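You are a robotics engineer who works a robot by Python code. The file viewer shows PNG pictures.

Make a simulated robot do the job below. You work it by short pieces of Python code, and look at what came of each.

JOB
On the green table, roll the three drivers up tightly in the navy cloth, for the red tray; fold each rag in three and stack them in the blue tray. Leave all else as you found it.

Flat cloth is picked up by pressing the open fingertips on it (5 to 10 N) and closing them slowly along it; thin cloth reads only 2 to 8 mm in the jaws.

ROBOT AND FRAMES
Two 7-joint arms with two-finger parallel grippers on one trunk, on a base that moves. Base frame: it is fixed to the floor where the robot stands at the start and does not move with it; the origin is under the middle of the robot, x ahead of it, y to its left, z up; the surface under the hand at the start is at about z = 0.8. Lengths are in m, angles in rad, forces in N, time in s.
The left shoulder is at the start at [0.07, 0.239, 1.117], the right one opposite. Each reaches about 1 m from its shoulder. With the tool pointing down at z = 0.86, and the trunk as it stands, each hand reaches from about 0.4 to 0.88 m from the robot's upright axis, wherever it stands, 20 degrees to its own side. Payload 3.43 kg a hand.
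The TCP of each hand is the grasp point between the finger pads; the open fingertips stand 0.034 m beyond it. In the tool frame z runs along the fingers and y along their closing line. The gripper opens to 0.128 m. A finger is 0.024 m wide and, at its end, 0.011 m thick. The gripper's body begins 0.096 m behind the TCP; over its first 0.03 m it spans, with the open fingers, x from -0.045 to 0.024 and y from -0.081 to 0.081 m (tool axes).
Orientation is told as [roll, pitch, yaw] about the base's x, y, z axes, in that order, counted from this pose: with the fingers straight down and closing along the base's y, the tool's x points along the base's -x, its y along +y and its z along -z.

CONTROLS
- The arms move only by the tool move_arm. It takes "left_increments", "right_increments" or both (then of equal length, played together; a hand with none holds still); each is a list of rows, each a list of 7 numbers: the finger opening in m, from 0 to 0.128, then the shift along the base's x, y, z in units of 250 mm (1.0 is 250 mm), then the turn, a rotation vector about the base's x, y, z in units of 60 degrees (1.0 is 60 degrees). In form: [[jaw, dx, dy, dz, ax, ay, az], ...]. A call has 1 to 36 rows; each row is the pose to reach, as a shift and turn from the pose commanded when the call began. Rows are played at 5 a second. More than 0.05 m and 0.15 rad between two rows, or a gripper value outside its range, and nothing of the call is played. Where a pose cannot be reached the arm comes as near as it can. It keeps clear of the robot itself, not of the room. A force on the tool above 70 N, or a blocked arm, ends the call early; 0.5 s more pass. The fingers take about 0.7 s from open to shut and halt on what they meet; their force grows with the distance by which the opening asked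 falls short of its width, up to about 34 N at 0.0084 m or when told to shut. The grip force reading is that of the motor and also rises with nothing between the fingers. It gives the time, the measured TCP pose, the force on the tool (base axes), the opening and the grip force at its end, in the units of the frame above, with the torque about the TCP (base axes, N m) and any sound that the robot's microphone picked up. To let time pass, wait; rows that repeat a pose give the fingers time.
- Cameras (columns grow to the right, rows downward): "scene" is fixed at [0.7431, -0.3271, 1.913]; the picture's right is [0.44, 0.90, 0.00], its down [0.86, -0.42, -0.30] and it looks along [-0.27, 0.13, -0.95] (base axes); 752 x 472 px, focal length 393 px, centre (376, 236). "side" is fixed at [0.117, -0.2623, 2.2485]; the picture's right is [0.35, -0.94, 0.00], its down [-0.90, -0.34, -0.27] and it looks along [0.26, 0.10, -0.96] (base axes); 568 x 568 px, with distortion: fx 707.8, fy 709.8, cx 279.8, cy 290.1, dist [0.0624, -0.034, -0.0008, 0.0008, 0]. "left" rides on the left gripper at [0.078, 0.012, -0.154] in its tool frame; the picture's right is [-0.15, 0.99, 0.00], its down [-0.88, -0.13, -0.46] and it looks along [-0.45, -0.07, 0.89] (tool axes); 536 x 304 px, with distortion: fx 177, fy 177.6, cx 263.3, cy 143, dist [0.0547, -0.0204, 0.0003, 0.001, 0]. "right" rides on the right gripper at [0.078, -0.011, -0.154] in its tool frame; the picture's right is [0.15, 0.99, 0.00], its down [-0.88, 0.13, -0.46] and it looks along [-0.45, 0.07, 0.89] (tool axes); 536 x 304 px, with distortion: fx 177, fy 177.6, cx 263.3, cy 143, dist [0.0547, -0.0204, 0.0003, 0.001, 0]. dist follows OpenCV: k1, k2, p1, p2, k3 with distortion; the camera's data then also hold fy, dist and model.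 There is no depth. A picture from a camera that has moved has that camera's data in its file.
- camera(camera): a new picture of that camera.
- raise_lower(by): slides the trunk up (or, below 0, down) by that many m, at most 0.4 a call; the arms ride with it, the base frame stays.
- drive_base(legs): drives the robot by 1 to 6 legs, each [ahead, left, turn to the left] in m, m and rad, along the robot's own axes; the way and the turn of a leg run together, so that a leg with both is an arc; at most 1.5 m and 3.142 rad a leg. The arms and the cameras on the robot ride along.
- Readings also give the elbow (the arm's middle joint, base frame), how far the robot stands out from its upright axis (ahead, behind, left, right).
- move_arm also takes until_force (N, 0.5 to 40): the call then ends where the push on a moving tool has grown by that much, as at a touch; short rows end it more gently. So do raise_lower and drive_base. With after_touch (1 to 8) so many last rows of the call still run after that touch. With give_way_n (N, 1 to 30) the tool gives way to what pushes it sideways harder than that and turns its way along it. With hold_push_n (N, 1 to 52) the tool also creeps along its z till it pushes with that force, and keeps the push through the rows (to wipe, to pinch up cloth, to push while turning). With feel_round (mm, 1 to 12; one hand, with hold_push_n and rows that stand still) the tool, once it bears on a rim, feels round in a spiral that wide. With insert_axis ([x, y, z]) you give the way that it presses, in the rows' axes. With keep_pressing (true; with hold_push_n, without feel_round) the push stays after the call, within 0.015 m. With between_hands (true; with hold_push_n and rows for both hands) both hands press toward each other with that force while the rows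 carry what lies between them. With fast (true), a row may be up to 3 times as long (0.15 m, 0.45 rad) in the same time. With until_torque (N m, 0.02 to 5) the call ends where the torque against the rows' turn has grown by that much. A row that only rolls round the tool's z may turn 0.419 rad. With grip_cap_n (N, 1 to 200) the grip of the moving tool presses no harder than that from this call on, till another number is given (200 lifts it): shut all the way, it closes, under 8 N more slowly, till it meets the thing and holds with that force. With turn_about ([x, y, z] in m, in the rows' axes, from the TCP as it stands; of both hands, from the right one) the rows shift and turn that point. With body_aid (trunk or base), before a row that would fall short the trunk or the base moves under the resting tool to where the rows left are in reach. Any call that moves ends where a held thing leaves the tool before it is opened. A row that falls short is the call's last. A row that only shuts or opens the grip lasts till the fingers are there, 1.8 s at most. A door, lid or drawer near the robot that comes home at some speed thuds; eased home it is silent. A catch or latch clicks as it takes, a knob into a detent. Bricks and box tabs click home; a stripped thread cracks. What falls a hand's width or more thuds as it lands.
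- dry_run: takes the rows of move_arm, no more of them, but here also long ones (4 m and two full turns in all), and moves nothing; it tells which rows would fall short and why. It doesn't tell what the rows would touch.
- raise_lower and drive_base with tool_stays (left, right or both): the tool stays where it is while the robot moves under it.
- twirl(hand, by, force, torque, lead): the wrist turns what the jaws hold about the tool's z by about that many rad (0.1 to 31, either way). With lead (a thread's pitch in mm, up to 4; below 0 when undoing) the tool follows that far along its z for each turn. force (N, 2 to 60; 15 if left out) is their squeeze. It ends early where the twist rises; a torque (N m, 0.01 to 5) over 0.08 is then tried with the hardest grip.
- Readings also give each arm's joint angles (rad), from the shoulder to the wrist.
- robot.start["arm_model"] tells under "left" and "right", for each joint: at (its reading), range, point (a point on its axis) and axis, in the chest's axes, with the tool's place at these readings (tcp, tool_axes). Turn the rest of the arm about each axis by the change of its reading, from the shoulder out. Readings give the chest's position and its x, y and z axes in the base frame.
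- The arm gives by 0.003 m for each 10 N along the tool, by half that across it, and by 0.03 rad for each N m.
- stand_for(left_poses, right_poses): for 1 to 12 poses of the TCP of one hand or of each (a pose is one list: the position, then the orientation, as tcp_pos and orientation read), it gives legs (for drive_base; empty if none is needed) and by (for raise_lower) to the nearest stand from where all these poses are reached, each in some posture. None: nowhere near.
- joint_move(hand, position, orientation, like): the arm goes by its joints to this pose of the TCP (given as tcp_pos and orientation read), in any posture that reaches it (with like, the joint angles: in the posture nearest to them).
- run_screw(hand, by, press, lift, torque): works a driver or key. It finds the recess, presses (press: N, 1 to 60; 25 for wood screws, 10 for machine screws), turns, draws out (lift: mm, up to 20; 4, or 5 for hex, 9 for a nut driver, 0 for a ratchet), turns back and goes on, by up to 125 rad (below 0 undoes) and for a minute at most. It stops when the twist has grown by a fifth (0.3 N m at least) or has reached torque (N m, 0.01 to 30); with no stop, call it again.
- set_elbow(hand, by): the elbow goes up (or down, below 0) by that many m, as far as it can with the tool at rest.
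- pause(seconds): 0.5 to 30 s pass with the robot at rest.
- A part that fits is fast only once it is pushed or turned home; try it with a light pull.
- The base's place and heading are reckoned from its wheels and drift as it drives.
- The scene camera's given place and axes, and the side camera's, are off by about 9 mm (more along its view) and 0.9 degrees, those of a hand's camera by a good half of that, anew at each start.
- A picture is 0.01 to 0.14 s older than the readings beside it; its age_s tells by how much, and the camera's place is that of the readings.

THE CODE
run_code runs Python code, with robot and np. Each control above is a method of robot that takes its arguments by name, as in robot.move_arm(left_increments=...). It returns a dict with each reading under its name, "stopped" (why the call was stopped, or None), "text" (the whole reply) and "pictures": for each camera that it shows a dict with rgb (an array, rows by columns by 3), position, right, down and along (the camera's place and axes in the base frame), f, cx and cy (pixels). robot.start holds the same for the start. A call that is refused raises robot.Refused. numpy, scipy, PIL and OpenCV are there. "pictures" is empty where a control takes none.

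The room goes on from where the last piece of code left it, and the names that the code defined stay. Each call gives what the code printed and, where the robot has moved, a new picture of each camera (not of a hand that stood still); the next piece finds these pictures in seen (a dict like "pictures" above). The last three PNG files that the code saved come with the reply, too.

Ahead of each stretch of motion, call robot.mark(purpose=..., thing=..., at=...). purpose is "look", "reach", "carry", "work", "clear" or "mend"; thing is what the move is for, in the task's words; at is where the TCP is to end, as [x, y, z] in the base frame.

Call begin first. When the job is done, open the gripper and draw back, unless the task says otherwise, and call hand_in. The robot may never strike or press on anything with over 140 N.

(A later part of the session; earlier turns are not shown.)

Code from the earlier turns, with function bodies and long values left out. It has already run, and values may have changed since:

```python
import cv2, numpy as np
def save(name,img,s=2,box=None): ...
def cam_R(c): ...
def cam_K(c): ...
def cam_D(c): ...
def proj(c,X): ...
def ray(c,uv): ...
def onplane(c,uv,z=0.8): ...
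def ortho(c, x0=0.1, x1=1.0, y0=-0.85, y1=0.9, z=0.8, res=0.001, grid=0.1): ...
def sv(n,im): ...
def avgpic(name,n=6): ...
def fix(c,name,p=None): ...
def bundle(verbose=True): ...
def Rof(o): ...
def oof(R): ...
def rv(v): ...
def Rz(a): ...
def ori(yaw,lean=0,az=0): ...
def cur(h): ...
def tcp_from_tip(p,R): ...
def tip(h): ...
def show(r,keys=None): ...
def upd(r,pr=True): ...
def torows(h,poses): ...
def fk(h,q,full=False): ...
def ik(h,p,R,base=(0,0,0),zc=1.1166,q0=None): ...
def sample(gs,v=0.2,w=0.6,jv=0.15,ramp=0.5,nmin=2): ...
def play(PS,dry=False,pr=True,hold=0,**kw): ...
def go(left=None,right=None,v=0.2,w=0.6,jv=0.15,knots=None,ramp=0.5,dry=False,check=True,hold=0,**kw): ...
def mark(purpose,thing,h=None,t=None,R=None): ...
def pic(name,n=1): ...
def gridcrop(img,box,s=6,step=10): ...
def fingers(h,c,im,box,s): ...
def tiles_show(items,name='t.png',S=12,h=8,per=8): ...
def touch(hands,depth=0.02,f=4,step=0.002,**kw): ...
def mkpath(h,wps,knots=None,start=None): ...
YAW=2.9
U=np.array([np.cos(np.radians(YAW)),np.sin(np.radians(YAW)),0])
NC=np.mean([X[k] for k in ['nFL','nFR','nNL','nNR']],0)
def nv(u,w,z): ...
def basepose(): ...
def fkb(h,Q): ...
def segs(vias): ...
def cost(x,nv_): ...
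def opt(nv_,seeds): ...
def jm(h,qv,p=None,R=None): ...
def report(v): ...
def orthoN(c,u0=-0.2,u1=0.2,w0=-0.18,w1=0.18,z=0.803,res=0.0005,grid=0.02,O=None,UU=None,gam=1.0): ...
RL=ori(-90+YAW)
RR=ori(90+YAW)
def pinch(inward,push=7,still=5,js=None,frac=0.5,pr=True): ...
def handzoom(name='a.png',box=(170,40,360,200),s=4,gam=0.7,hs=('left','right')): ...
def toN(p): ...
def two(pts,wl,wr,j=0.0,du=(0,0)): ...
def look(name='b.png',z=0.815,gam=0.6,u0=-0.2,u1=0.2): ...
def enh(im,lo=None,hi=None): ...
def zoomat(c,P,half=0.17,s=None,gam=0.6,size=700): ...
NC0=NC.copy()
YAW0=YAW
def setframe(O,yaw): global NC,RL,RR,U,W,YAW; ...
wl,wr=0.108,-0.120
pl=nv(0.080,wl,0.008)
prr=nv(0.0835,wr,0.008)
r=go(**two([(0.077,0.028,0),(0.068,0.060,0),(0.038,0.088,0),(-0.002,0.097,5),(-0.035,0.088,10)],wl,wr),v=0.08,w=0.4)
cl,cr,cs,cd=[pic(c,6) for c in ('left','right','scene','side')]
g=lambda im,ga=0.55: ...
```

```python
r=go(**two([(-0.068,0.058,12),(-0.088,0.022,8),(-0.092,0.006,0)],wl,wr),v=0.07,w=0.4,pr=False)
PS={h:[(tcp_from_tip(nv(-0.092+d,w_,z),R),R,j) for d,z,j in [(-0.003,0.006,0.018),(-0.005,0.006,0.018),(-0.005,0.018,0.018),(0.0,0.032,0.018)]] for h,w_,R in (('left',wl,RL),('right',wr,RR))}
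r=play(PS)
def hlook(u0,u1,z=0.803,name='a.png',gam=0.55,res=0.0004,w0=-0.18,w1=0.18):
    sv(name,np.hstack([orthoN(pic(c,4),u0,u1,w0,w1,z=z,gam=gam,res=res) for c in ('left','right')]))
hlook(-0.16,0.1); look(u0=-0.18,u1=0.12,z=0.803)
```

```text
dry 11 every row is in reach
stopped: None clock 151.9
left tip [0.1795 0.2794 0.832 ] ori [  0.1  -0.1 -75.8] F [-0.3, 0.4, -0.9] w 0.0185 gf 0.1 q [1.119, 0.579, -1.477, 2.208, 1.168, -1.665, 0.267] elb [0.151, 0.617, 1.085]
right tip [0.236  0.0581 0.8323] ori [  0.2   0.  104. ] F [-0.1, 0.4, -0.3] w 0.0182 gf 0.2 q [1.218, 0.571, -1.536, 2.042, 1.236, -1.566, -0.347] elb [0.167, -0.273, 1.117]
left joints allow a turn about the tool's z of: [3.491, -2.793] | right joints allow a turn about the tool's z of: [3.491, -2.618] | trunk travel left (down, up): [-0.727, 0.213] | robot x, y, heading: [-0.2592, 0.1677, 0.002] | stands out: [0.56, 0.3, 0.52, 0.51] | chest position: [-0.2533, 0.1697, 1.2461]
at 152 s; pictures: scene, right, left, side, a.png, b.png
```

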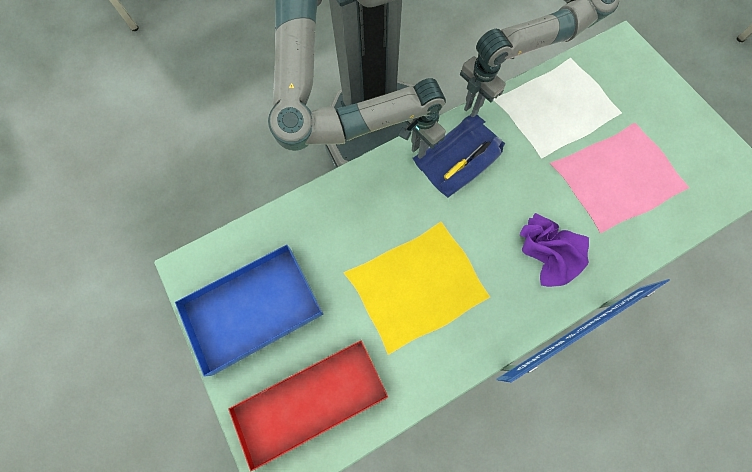

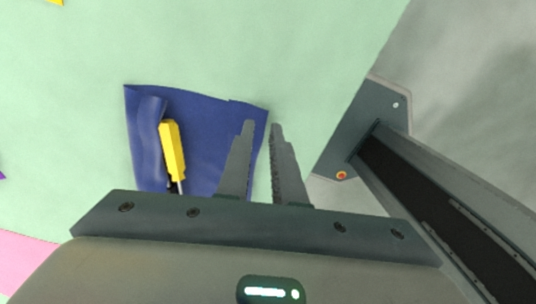

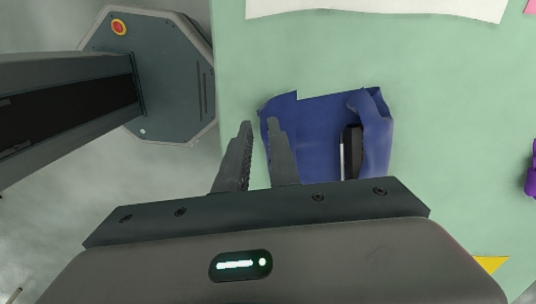

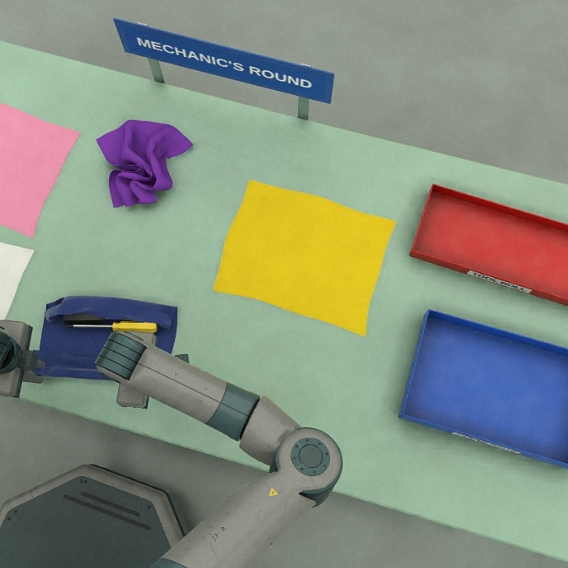

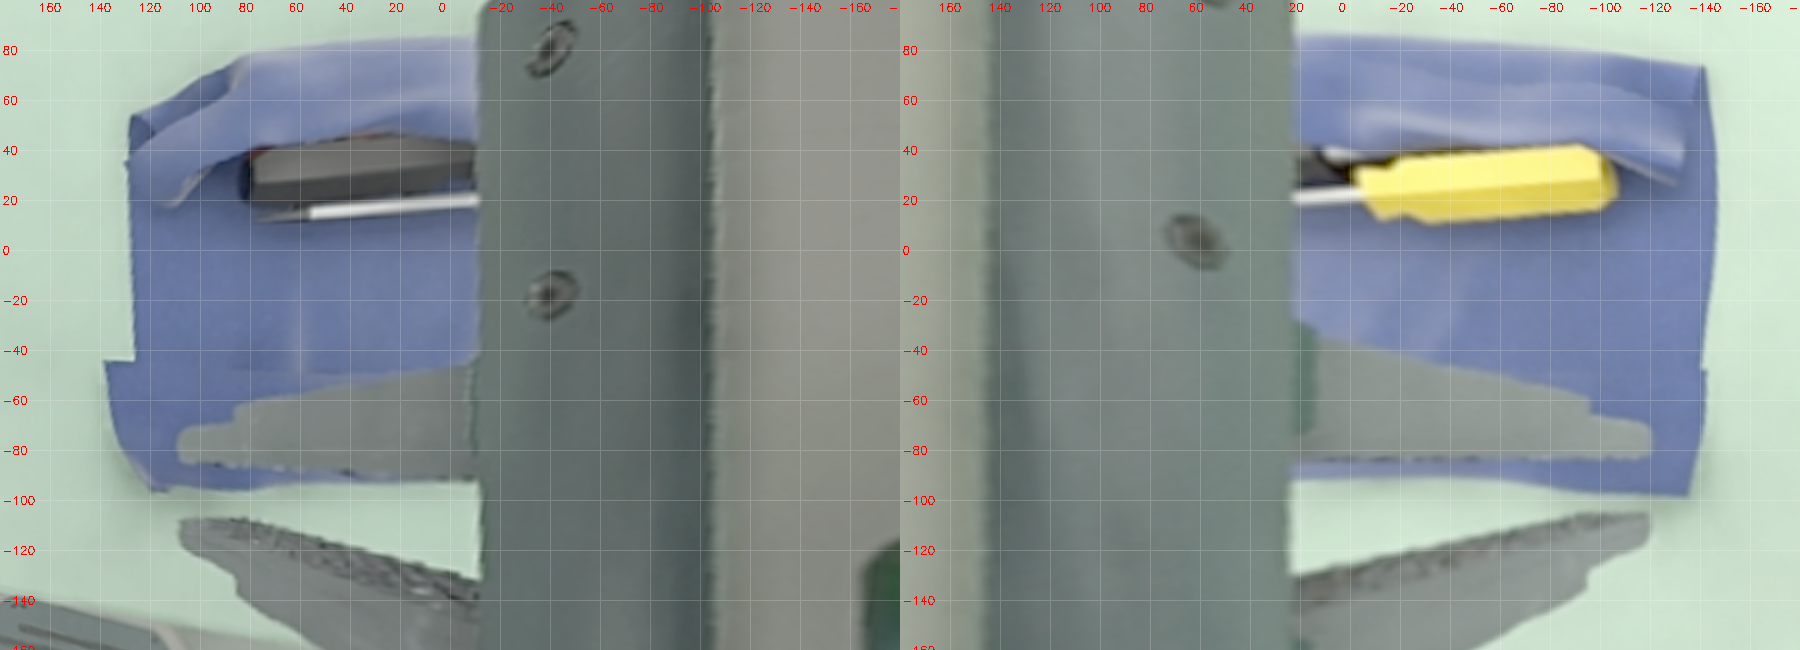

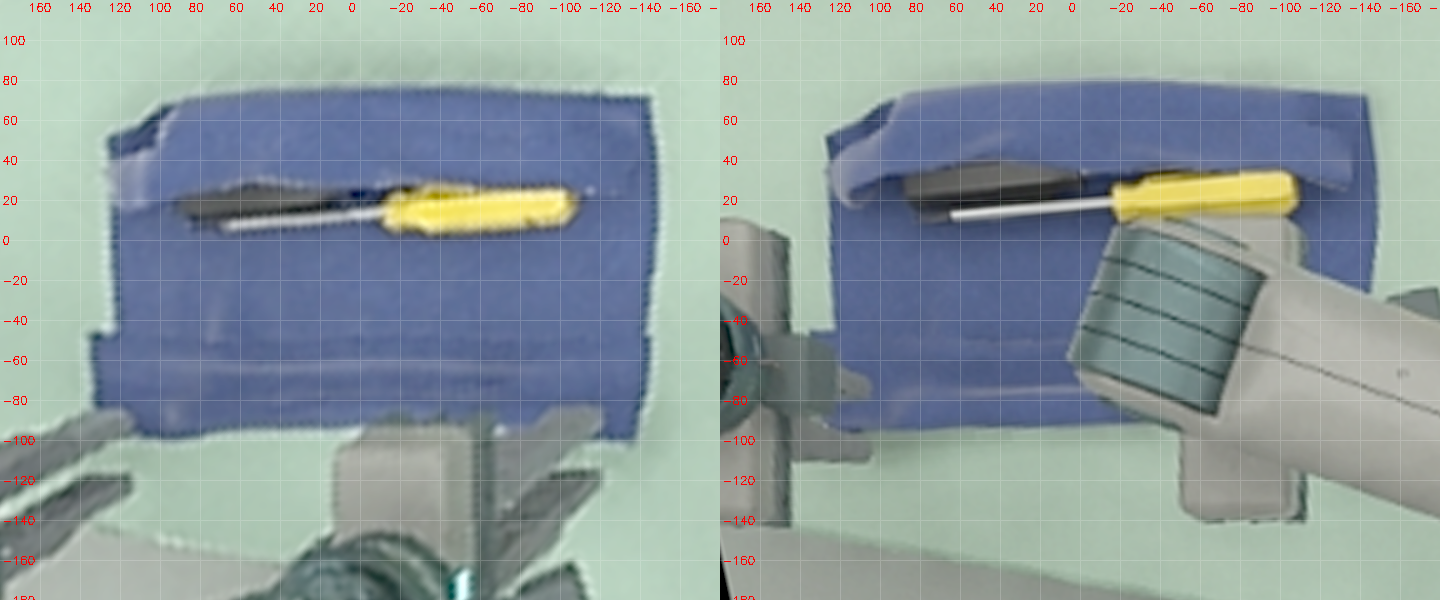

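```python
wl,wr=0.062,-0.092
a=two([(-0.0465,0.02,20),(-0.0465,0.0085,20)],wl,wr,j=0.0)
mark('mend','navy cloth near hem',t=nv(-0.14,wl,0.005),R=a['left'][0][1])
r=go(**a,v=0.08,w=0.5,pr=False); print(r['left_ft_force'],r['right_ft_force'])
def stroke(d,dist,push=3,still=4,step=0.006,hands=('left','right'),**kw):
    n=int(round(dist/step)); PS={}
    for h in hands:
        p,R,j=cur(h); PS[h]=[(p,R,j)]*still+[(p+np.array(d)*dist*(i+1)/n,R,j) for i in range(n)]
    return play(PS,hold_push_n=push,**kw)
r=stroke(-U,0.092)
hlook(-0.2,0.1); look(u0=-0.2,u1=0.12,z=0.803)
```

```text
dry 8 every row is in reach
[-1.3, -0.3, 0.7] [-0.8, 0.5, 1.1]
stopped: None clock 158.1
left tip [0.1505 0.2232 0.8047] ori [ 20.3   0.  -75.7] F [1.7, 1.3, 11.8] w 0.0 gf 24.0 q [1.018, 0.335, -1.672, 2.327, 0.693, -1.93, 0.576] elb [0.163, 0.52, 1.025]
right tip [0.188  0.0749 0.8049] ori [-20.6  -0.1 104.3] F [2.6, 1.1, 12.6] w 0.0 gf 26.0 q [1.063, 0.599, -1.662, 2.368, 0.646, -1.593, -0.056] elb [0.135, -0.284, 1.062]
left joints allow a turn about the tool's z of: [4.363, -2.443] | right joints allow a turn about the tool's z of: [3.84, -3.665] | trunk travel left (down, up): [-0.727, 0.213] | robot x, y, heading: [-0.2592, 0.1677, 0.002] | stands out: [0.51, 0.3, 0.42, 0.52] | chest position: [-0.2552, 0.1694, 1.2458]
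at 158 s; pictures: scene, right, left, side, a.png, b.png
```

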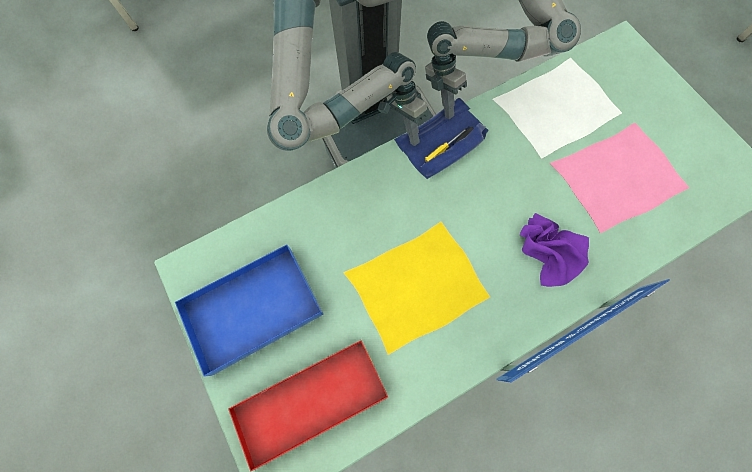

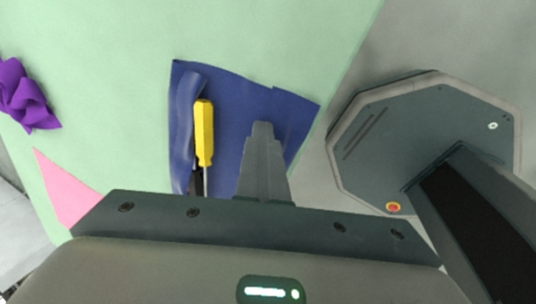

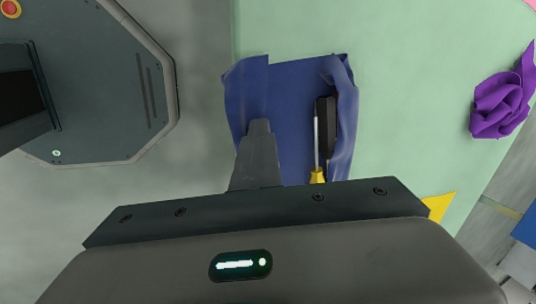

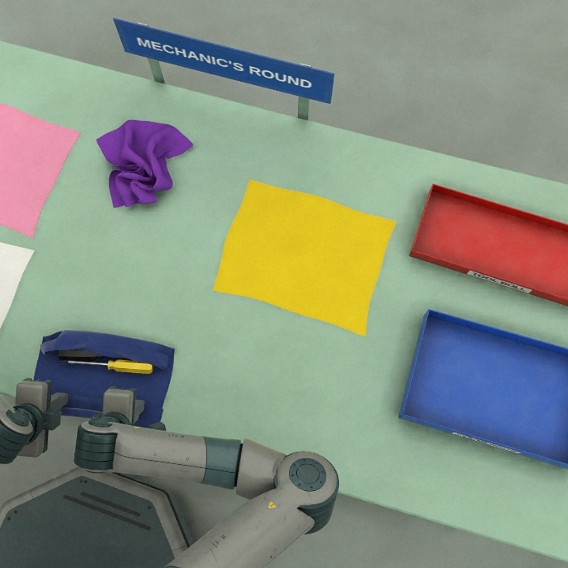

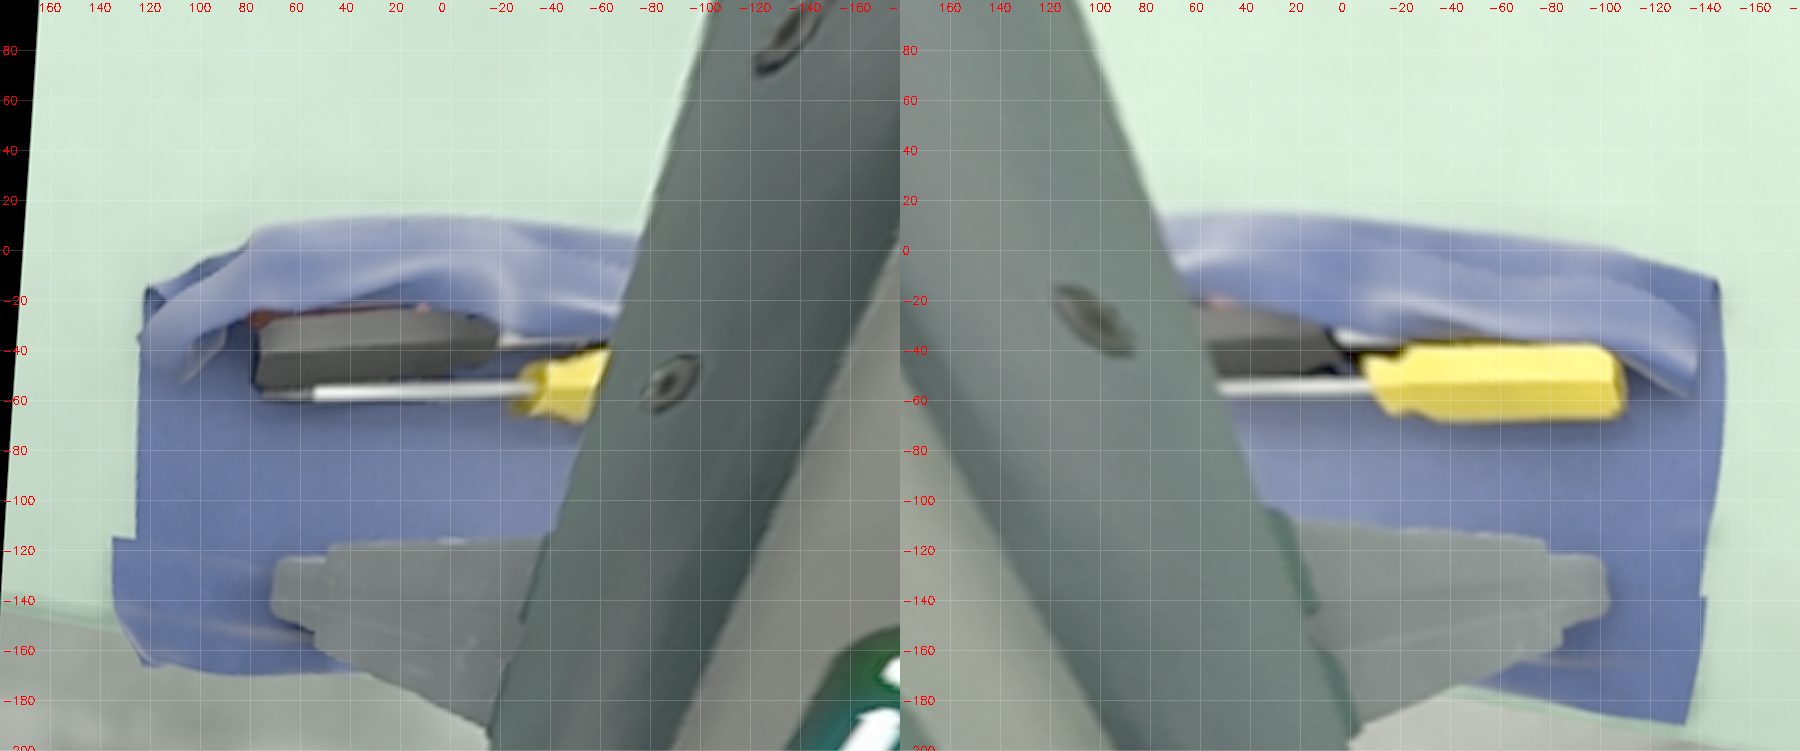

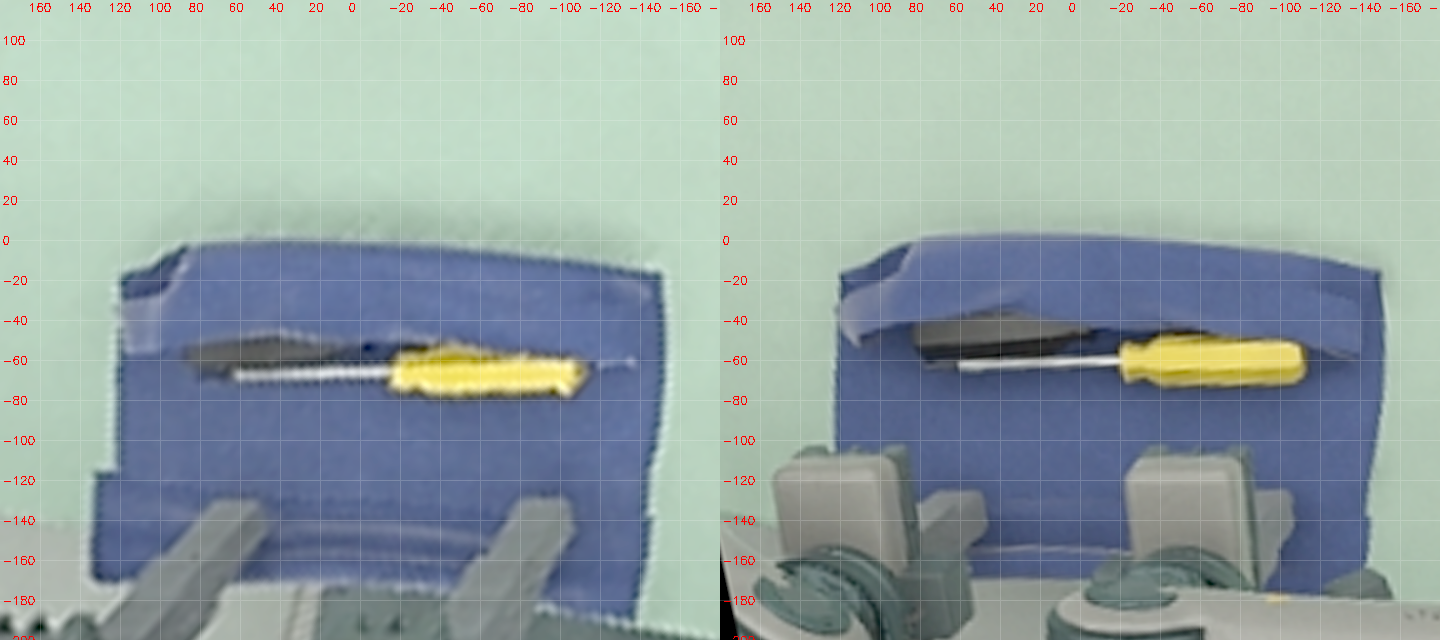

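```python
tl,tr=tip('left'),tip('right')
NCa,YAWa=NC.copy(),YAW
pl=nv(-0.090,0.06,0.0045); prr=nv(-0.098,-0.092,0.0045)
mark('mend','navy cloth near hem',t=pl-U*0.05,R=RL)
r=go(left=[(tl+[0,0,0.012],None,0.0),(pl+[-0.008,0,0.014],RL,0.0),(pl,RL,0.0)],right=[(tr+[0,0,0.012],None,0.0),(prr+[-0.008,0,0.014],RR,0.0),(prr,RR,0.0)],v=0.07,w=0.4,pr=False)
print(toN(tip('left')),toN(tip('right')),r['left_ft_force'],r['right_ft_force'])
U0=np.array([np.cos(np.radians(YAW0)),np.sin(np.radians(YAW0)),0]); W0=np.array([-U0[1],U0[0],0])
def edge_dist(p): return (np.array(p)-NC0)@U0+0.186
print('to table edge',edge_dist(tip('left')),edge_dist(tip('right')))
dl=edge_dist(tip('left'))-0.016; dr=min(edge_dist(tip('right'))-0.016,0.07); n=10
PS={}
for h,d in (('left',dl),('right',dr)):
    p,R,j=cur(h); PS[h]=[(p,R,j)]*3+[(p-U0*d*(i+1)/n,R,j) for i in range(n)]
if play(PS,dry=True): r=play(PS,hold_push_n=4)
hlook(-0.26,0.0); look(u0=-0.26,u1=0.04,z=0.803)
```

```text
dry 10 every row is in reach
[-0.0914  0.0615  0.0011] [-0.0995 -0.0921  0.0011] [-1.0, 0.0, 1.9] [-1.0, 0.4, 4.7]
to table edge 0.06630954822036886 0.08851191379611442
dry 13 every row is in reach
stopped: None clock 163.5
left tip [0.1434 0.2311 0.801 ] ori [  0.    0.3 -75.8] F [1.1, 0.8, 5.2] w 0.0 gf 24.1 q [1.122, 0.452, -1.614, 2.203, 1.101, -1.621, 0.426] elb [0.171, 0.567, 1.072]
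right tip [0.1525 0.0802 0.8011] ori [  0.3   0.1 104.3] F [1.3, 0.0, 3.1] w 0.0 gf 25.4 q [1.112, 0.527, -1.59, 2.213, 1.107, -1.613, -0.14] elb [0.158, -0.257, 1.075]
left joints allow a turn about the tool's z of: [3.665, -2.793] | right joints allow a turn about the tool's z of: [3.316, -3.316] | trunk travel left (down, up): [-0.727, 0.213] | robot x, y, heading: [-0.2592, 0.1677, 0.002] | stands out: [0.51, 0.3, 0.46, 0.49] | chest position: [-0.2539, 0.1696, 1.2463]
at 164 s; pictures: scene, right, left, side, a.png, b.png
```

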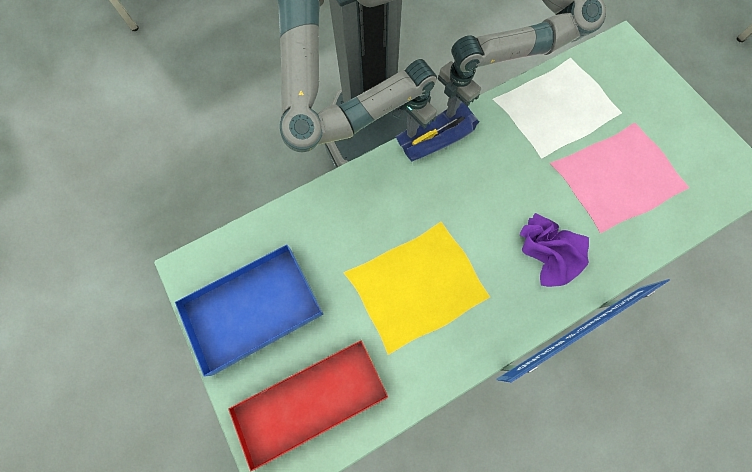

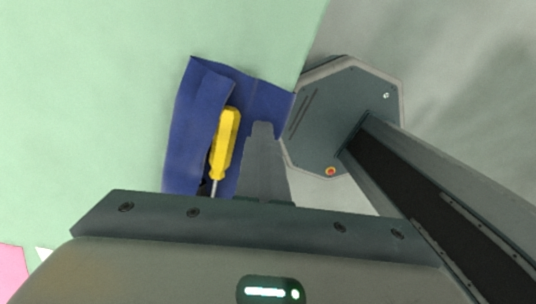

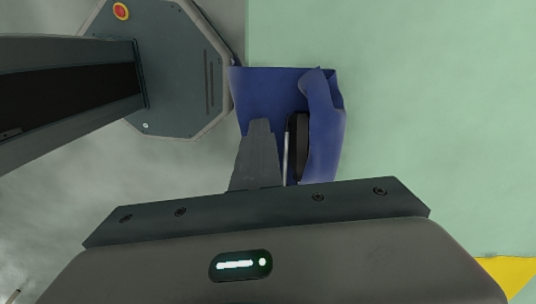

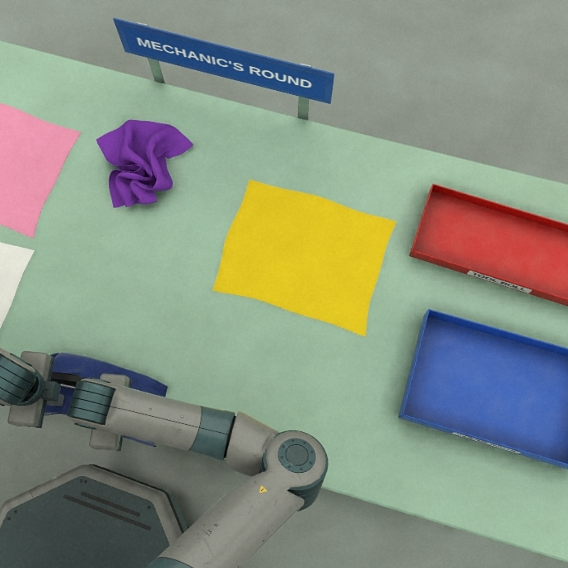

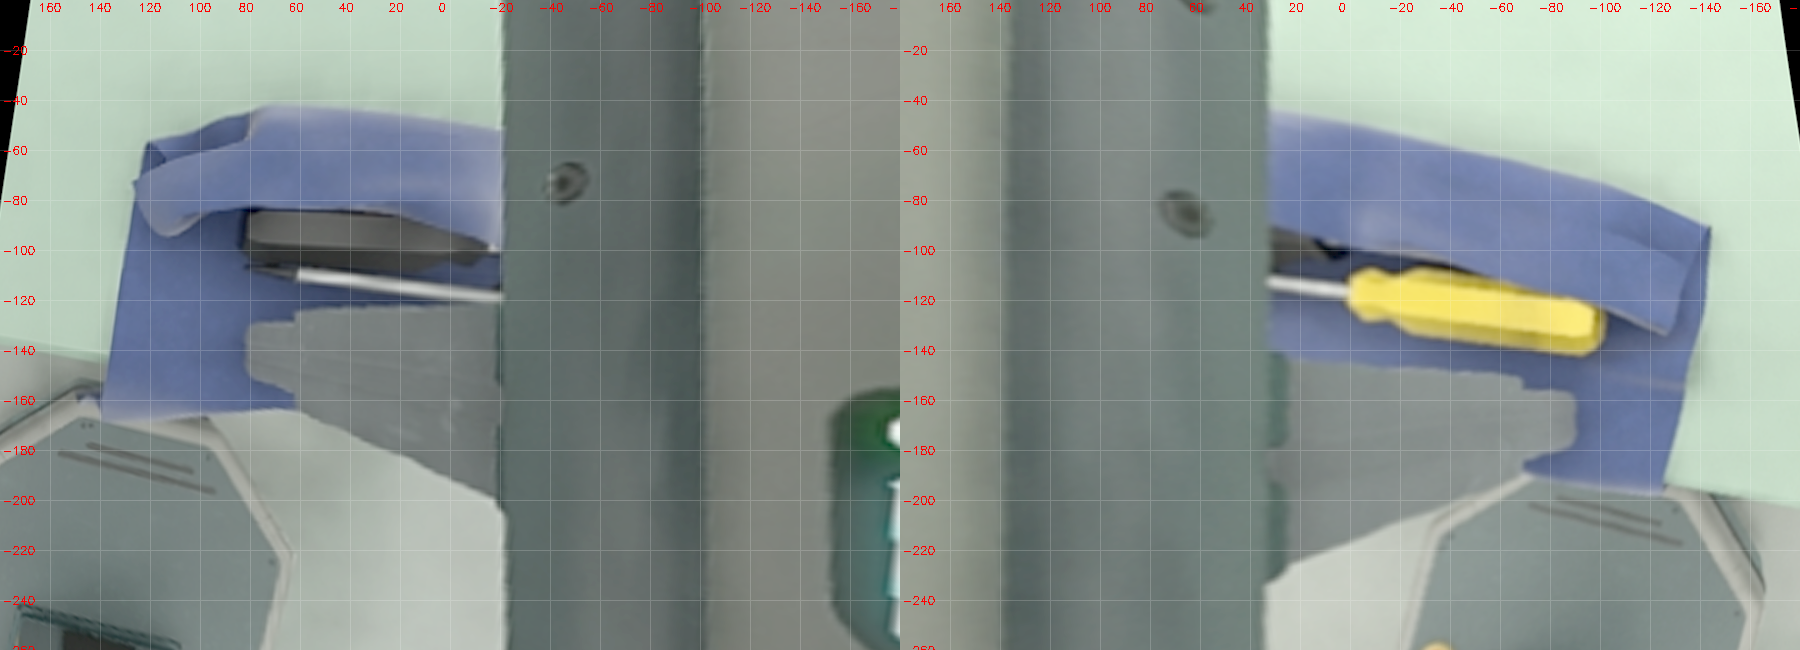

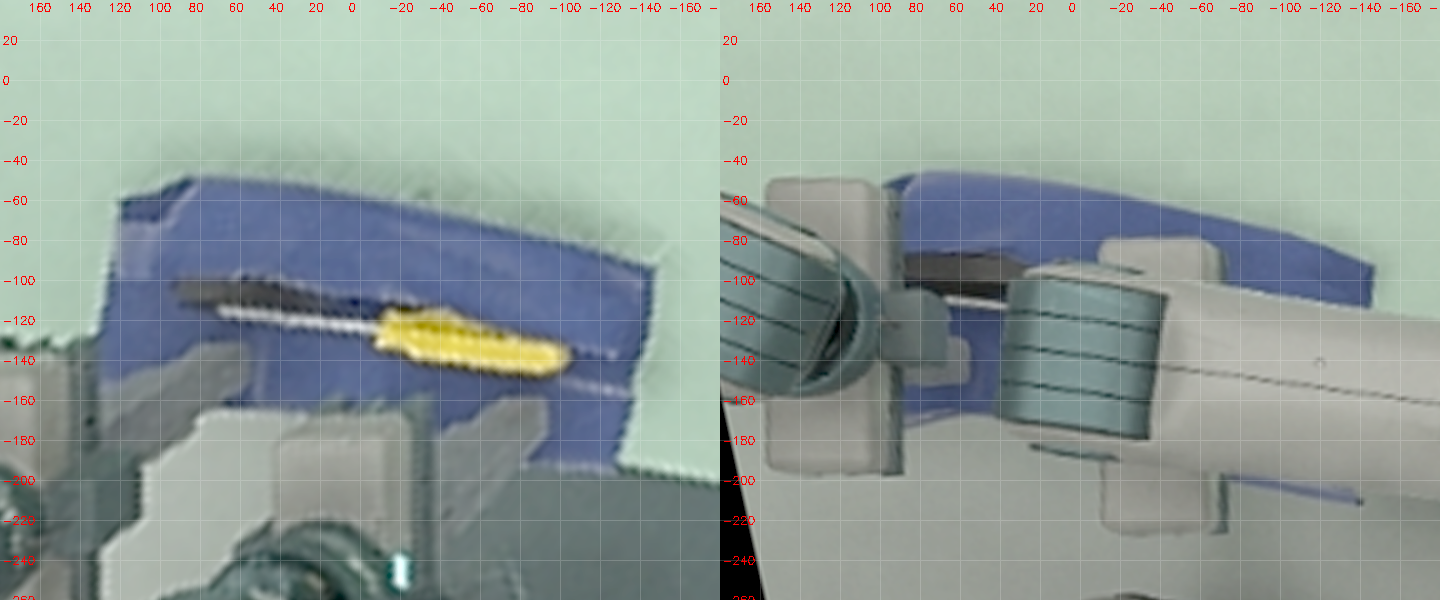

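```python
PS={}; n=16
for h in ('left','right'):
    p,R,j=cur(h); ss=(1-np.cos(np.pi*(np.arange(n)+1)/n))/2
    PS[h]=[(p+U0*0.155*s_,Rz(np.radians(YAW0-YAW)*s_)@R,j) for s_ in ss]
r=play(PS,hold_push_n=4)
setframe(NC0,YAW0)
hlook(-0.2,0.12); look(u0=-0.2,u1=0.14,z=0.803)
```

```text
stopped: None clock 168.9
left tip [0.2967 0.2394 0.8011] ori [ -0.6   0.2 -87.3] F [-1.9, 0.1, 2.9] w 0.0 gf 23.5 q [1.222, 0.429, -1.564, 1.763, 1.239, -1.501, -0.18] elb [0.19, 0.558, 1.109]
right tip [0.306  0.0879 0.8011] ori [ 0.5  0.  92.9] F [-1.4, 0.2, 5.0] w 0.0 gf 25.9 q [1.176, 0.45, -1.491, 1.749, 1.21, -1.543, -0.332] elb [0.182, -0.226, 1.095]
left joints allow a turn about the tool's z of: [2.793, -3.491] | right joints allow a turn about the tool's z of: [3.665, -2.618] | trunk travel left (down, up): [-0.727, 0.213] | robot x, y, heading: [-0.2592, 0.1677, 0.002] | stands out: [0.63, 0.3, 0.45, 0.46] | chest position: [-0.2537, 0.1696, 1.2463]
at 169 s; pictures: scene, right, left, side, a.png, b.png
```

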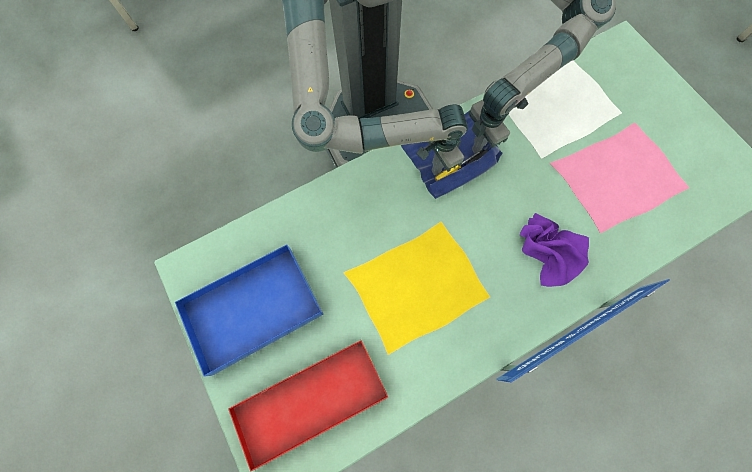

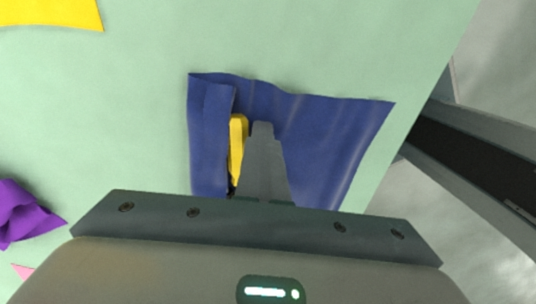

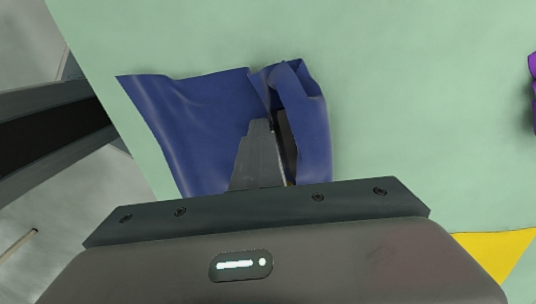

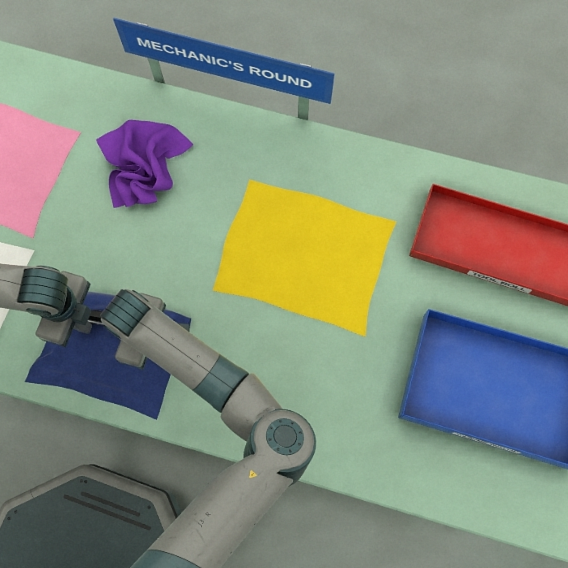

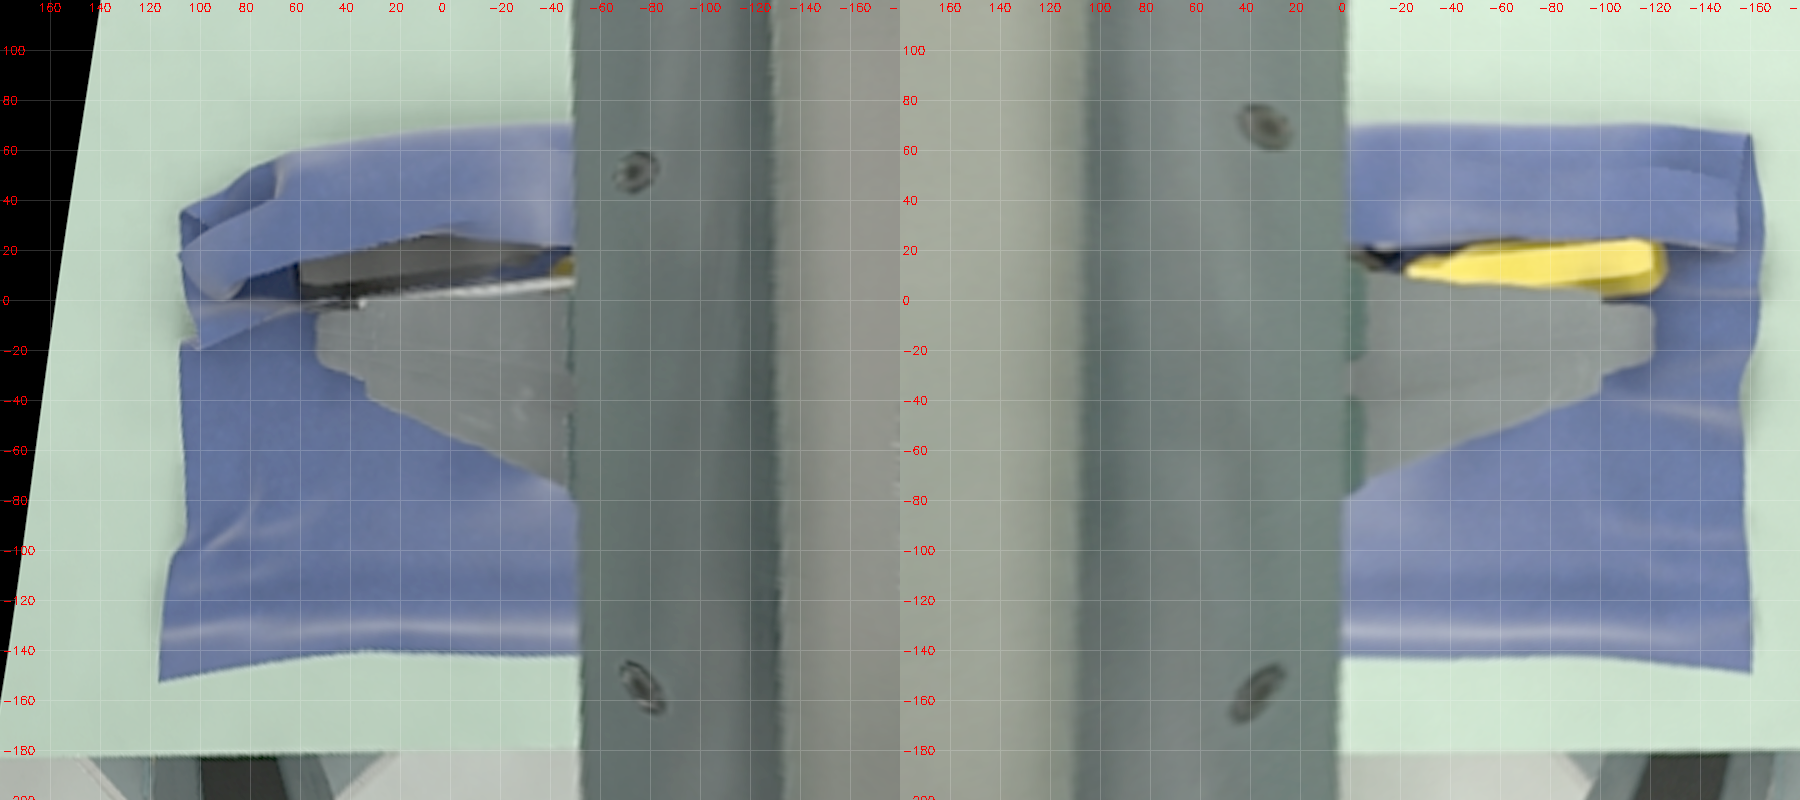

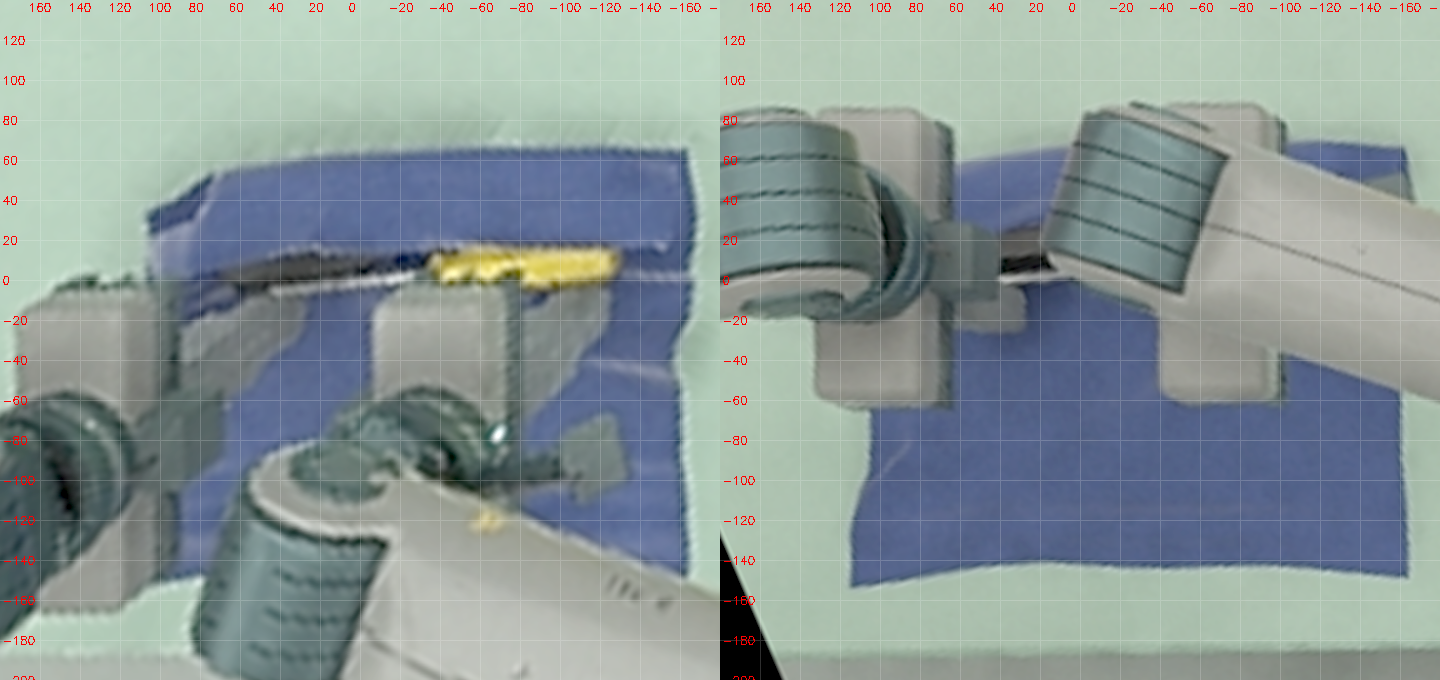

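```python
wl,wr=0.088,-0.136
tl,tr=tip('left'),tip('right')
pl=nv(-0.130,wl,0.0042); prr=nv(-0.1285,wr,0.0042)
mark('mend','navy cloth near edge',t=pl,R=RL)
r=go(left=[(tl+[-0.004,0,0.015],RL,0.0),(pl+[0.01,0,0.025],RL,0.025),(pl+[0,0,0.012],RL,0.025)],right=[(tr+[-0.004,0,0.015],RR,0.0),(prr+[0.01,0,0.025],RR,0.025),(prr+[0,0,0.012],RR,0.025)],v=0.12,pr=False)
hlook(-0.2,-0.04,z=0.801); print(toN(tip('left')),toN(tip('right')),r['left_width'],r['right_width'])
```

```text
dry 9 every row is in reach
[-0.129   0.0883  0.0144] [-0.1279 -0.1364  0.0148] 0.0249 0.0249
at 172 s; pictures: scene, right, left, side, a.png
```

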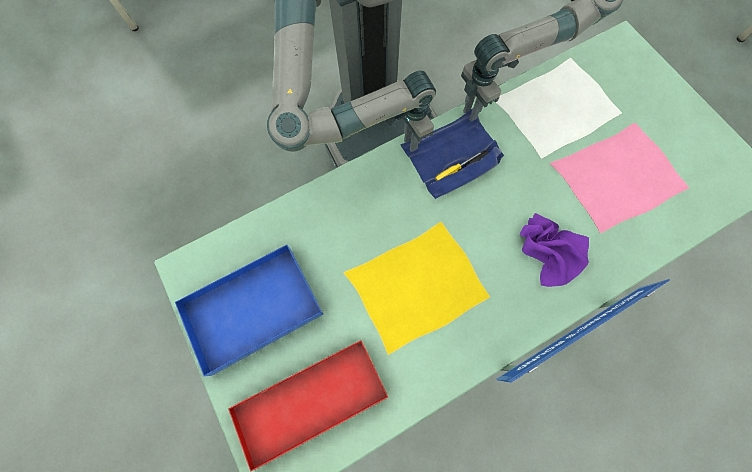

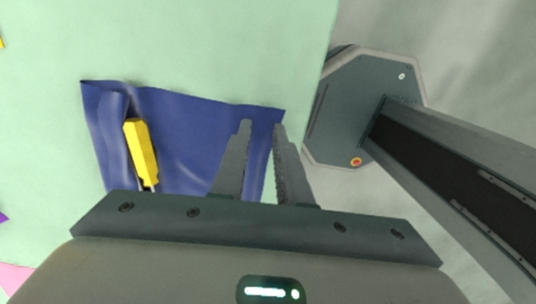

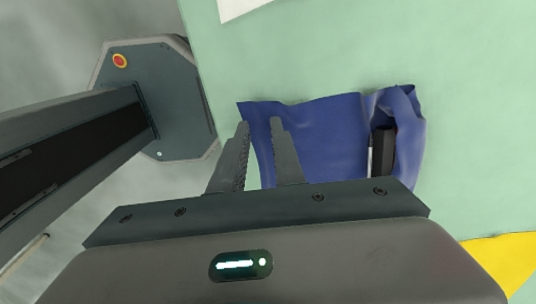

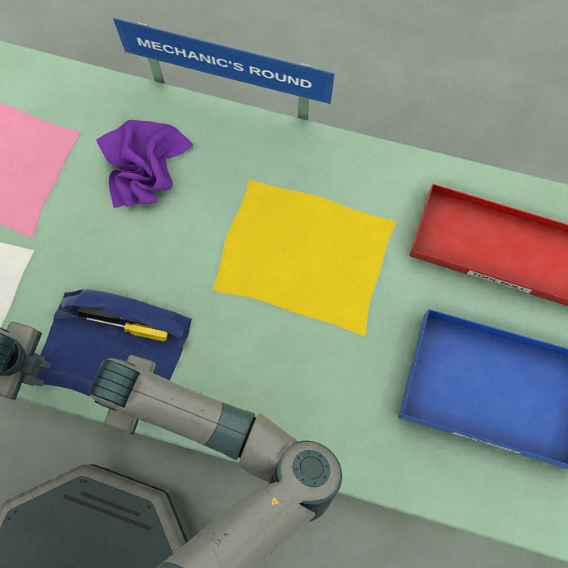

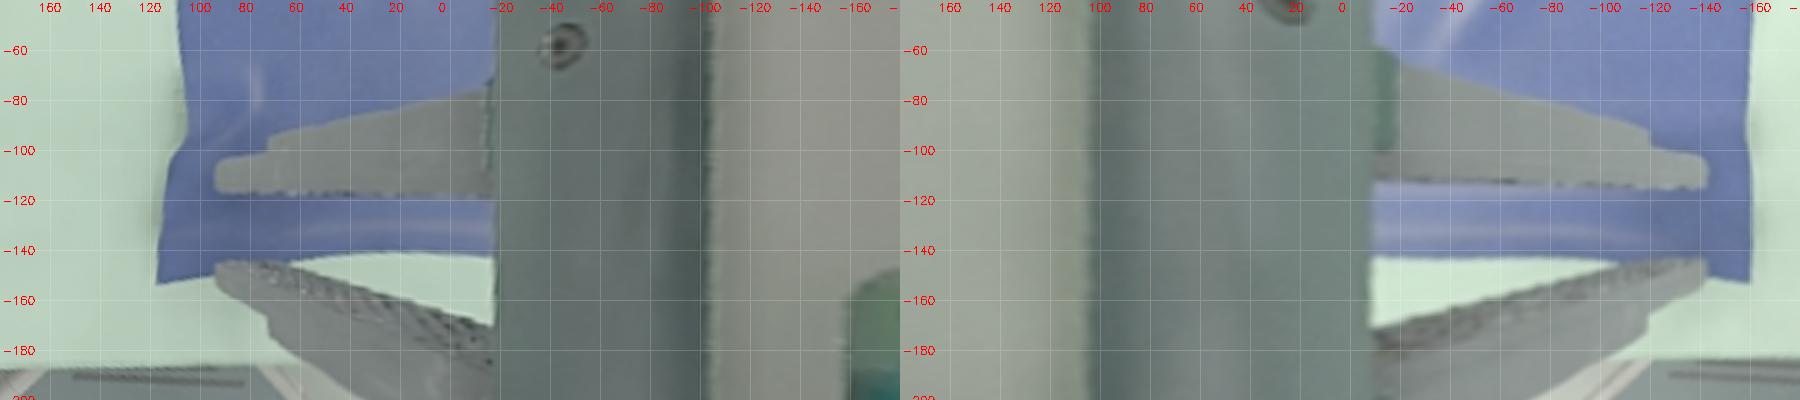

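```python
def pinch(inward,push=7,still=4,js=None,frac=0.5,pr=True):
    PS={}
    for h,d in inward.items():
        p,R,j0=cur(h); jj=[j0]*still+list(js)+[0.0]*2
        ahead=jj[1:]+[0.0]
        PS[h]=[(p+np.array(d)*(j0-max(a,0.004))*frac,R,round(float(j),5)) for j,a in zip(jj,ahead)]
    return play(PS,hold_push_n=push,pr=pr)
pl=nv(-0.1315,wl,0.0035); prr=nv(-0.131,wr,0.0035)
r=go(left=[(pl,RL,0.025)],right=[(prr,RR,0.025)],v=0.04,pr=False,check=False)
r=pinch({'left':U,'right':U},push=6,js=[0.019,0.013,0.0])
handzoom()
```

```text
stopped: None clock 179.5
left tip [0.1879 0.2794 0.8011] ori [ -0.2  -0.3 -86.8] F [-2.0, -0.8, 6.6] w 0.0022 gf 4.2 q [1.15, 0.581, -1.588, 2.142, 1.14, -1.548, 0.052] elb [0.154, 0.617, 1.092]
right tip [0.2004 0.0569 0.8012] ori [-0.2  0.1 92.9] F [-0.6, 0.0, 6.4] w 0.002 gf 33.8 q [1.103, 0.581, -1.517, 2.114, 1.124, -1.597, -0.105] elb [0.148, -0.277, 1.078]
left joints allow a turn about the tool's z of: [3.316, -3.142] | right joints allow a turn about the tool's z of: [3.316, -3.142] | trunk travel left (down, up): [-0.727, 0.213] | robot x, y, heading: [-0.2592, 0.1677, 0.002] | stands out: [0.52, 0.3, 0.51, 0.52] | chest position: [-0.2544, 0.1696, 1.2463]
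at 180 s; pictures: scene, right, left, side, a.png
```

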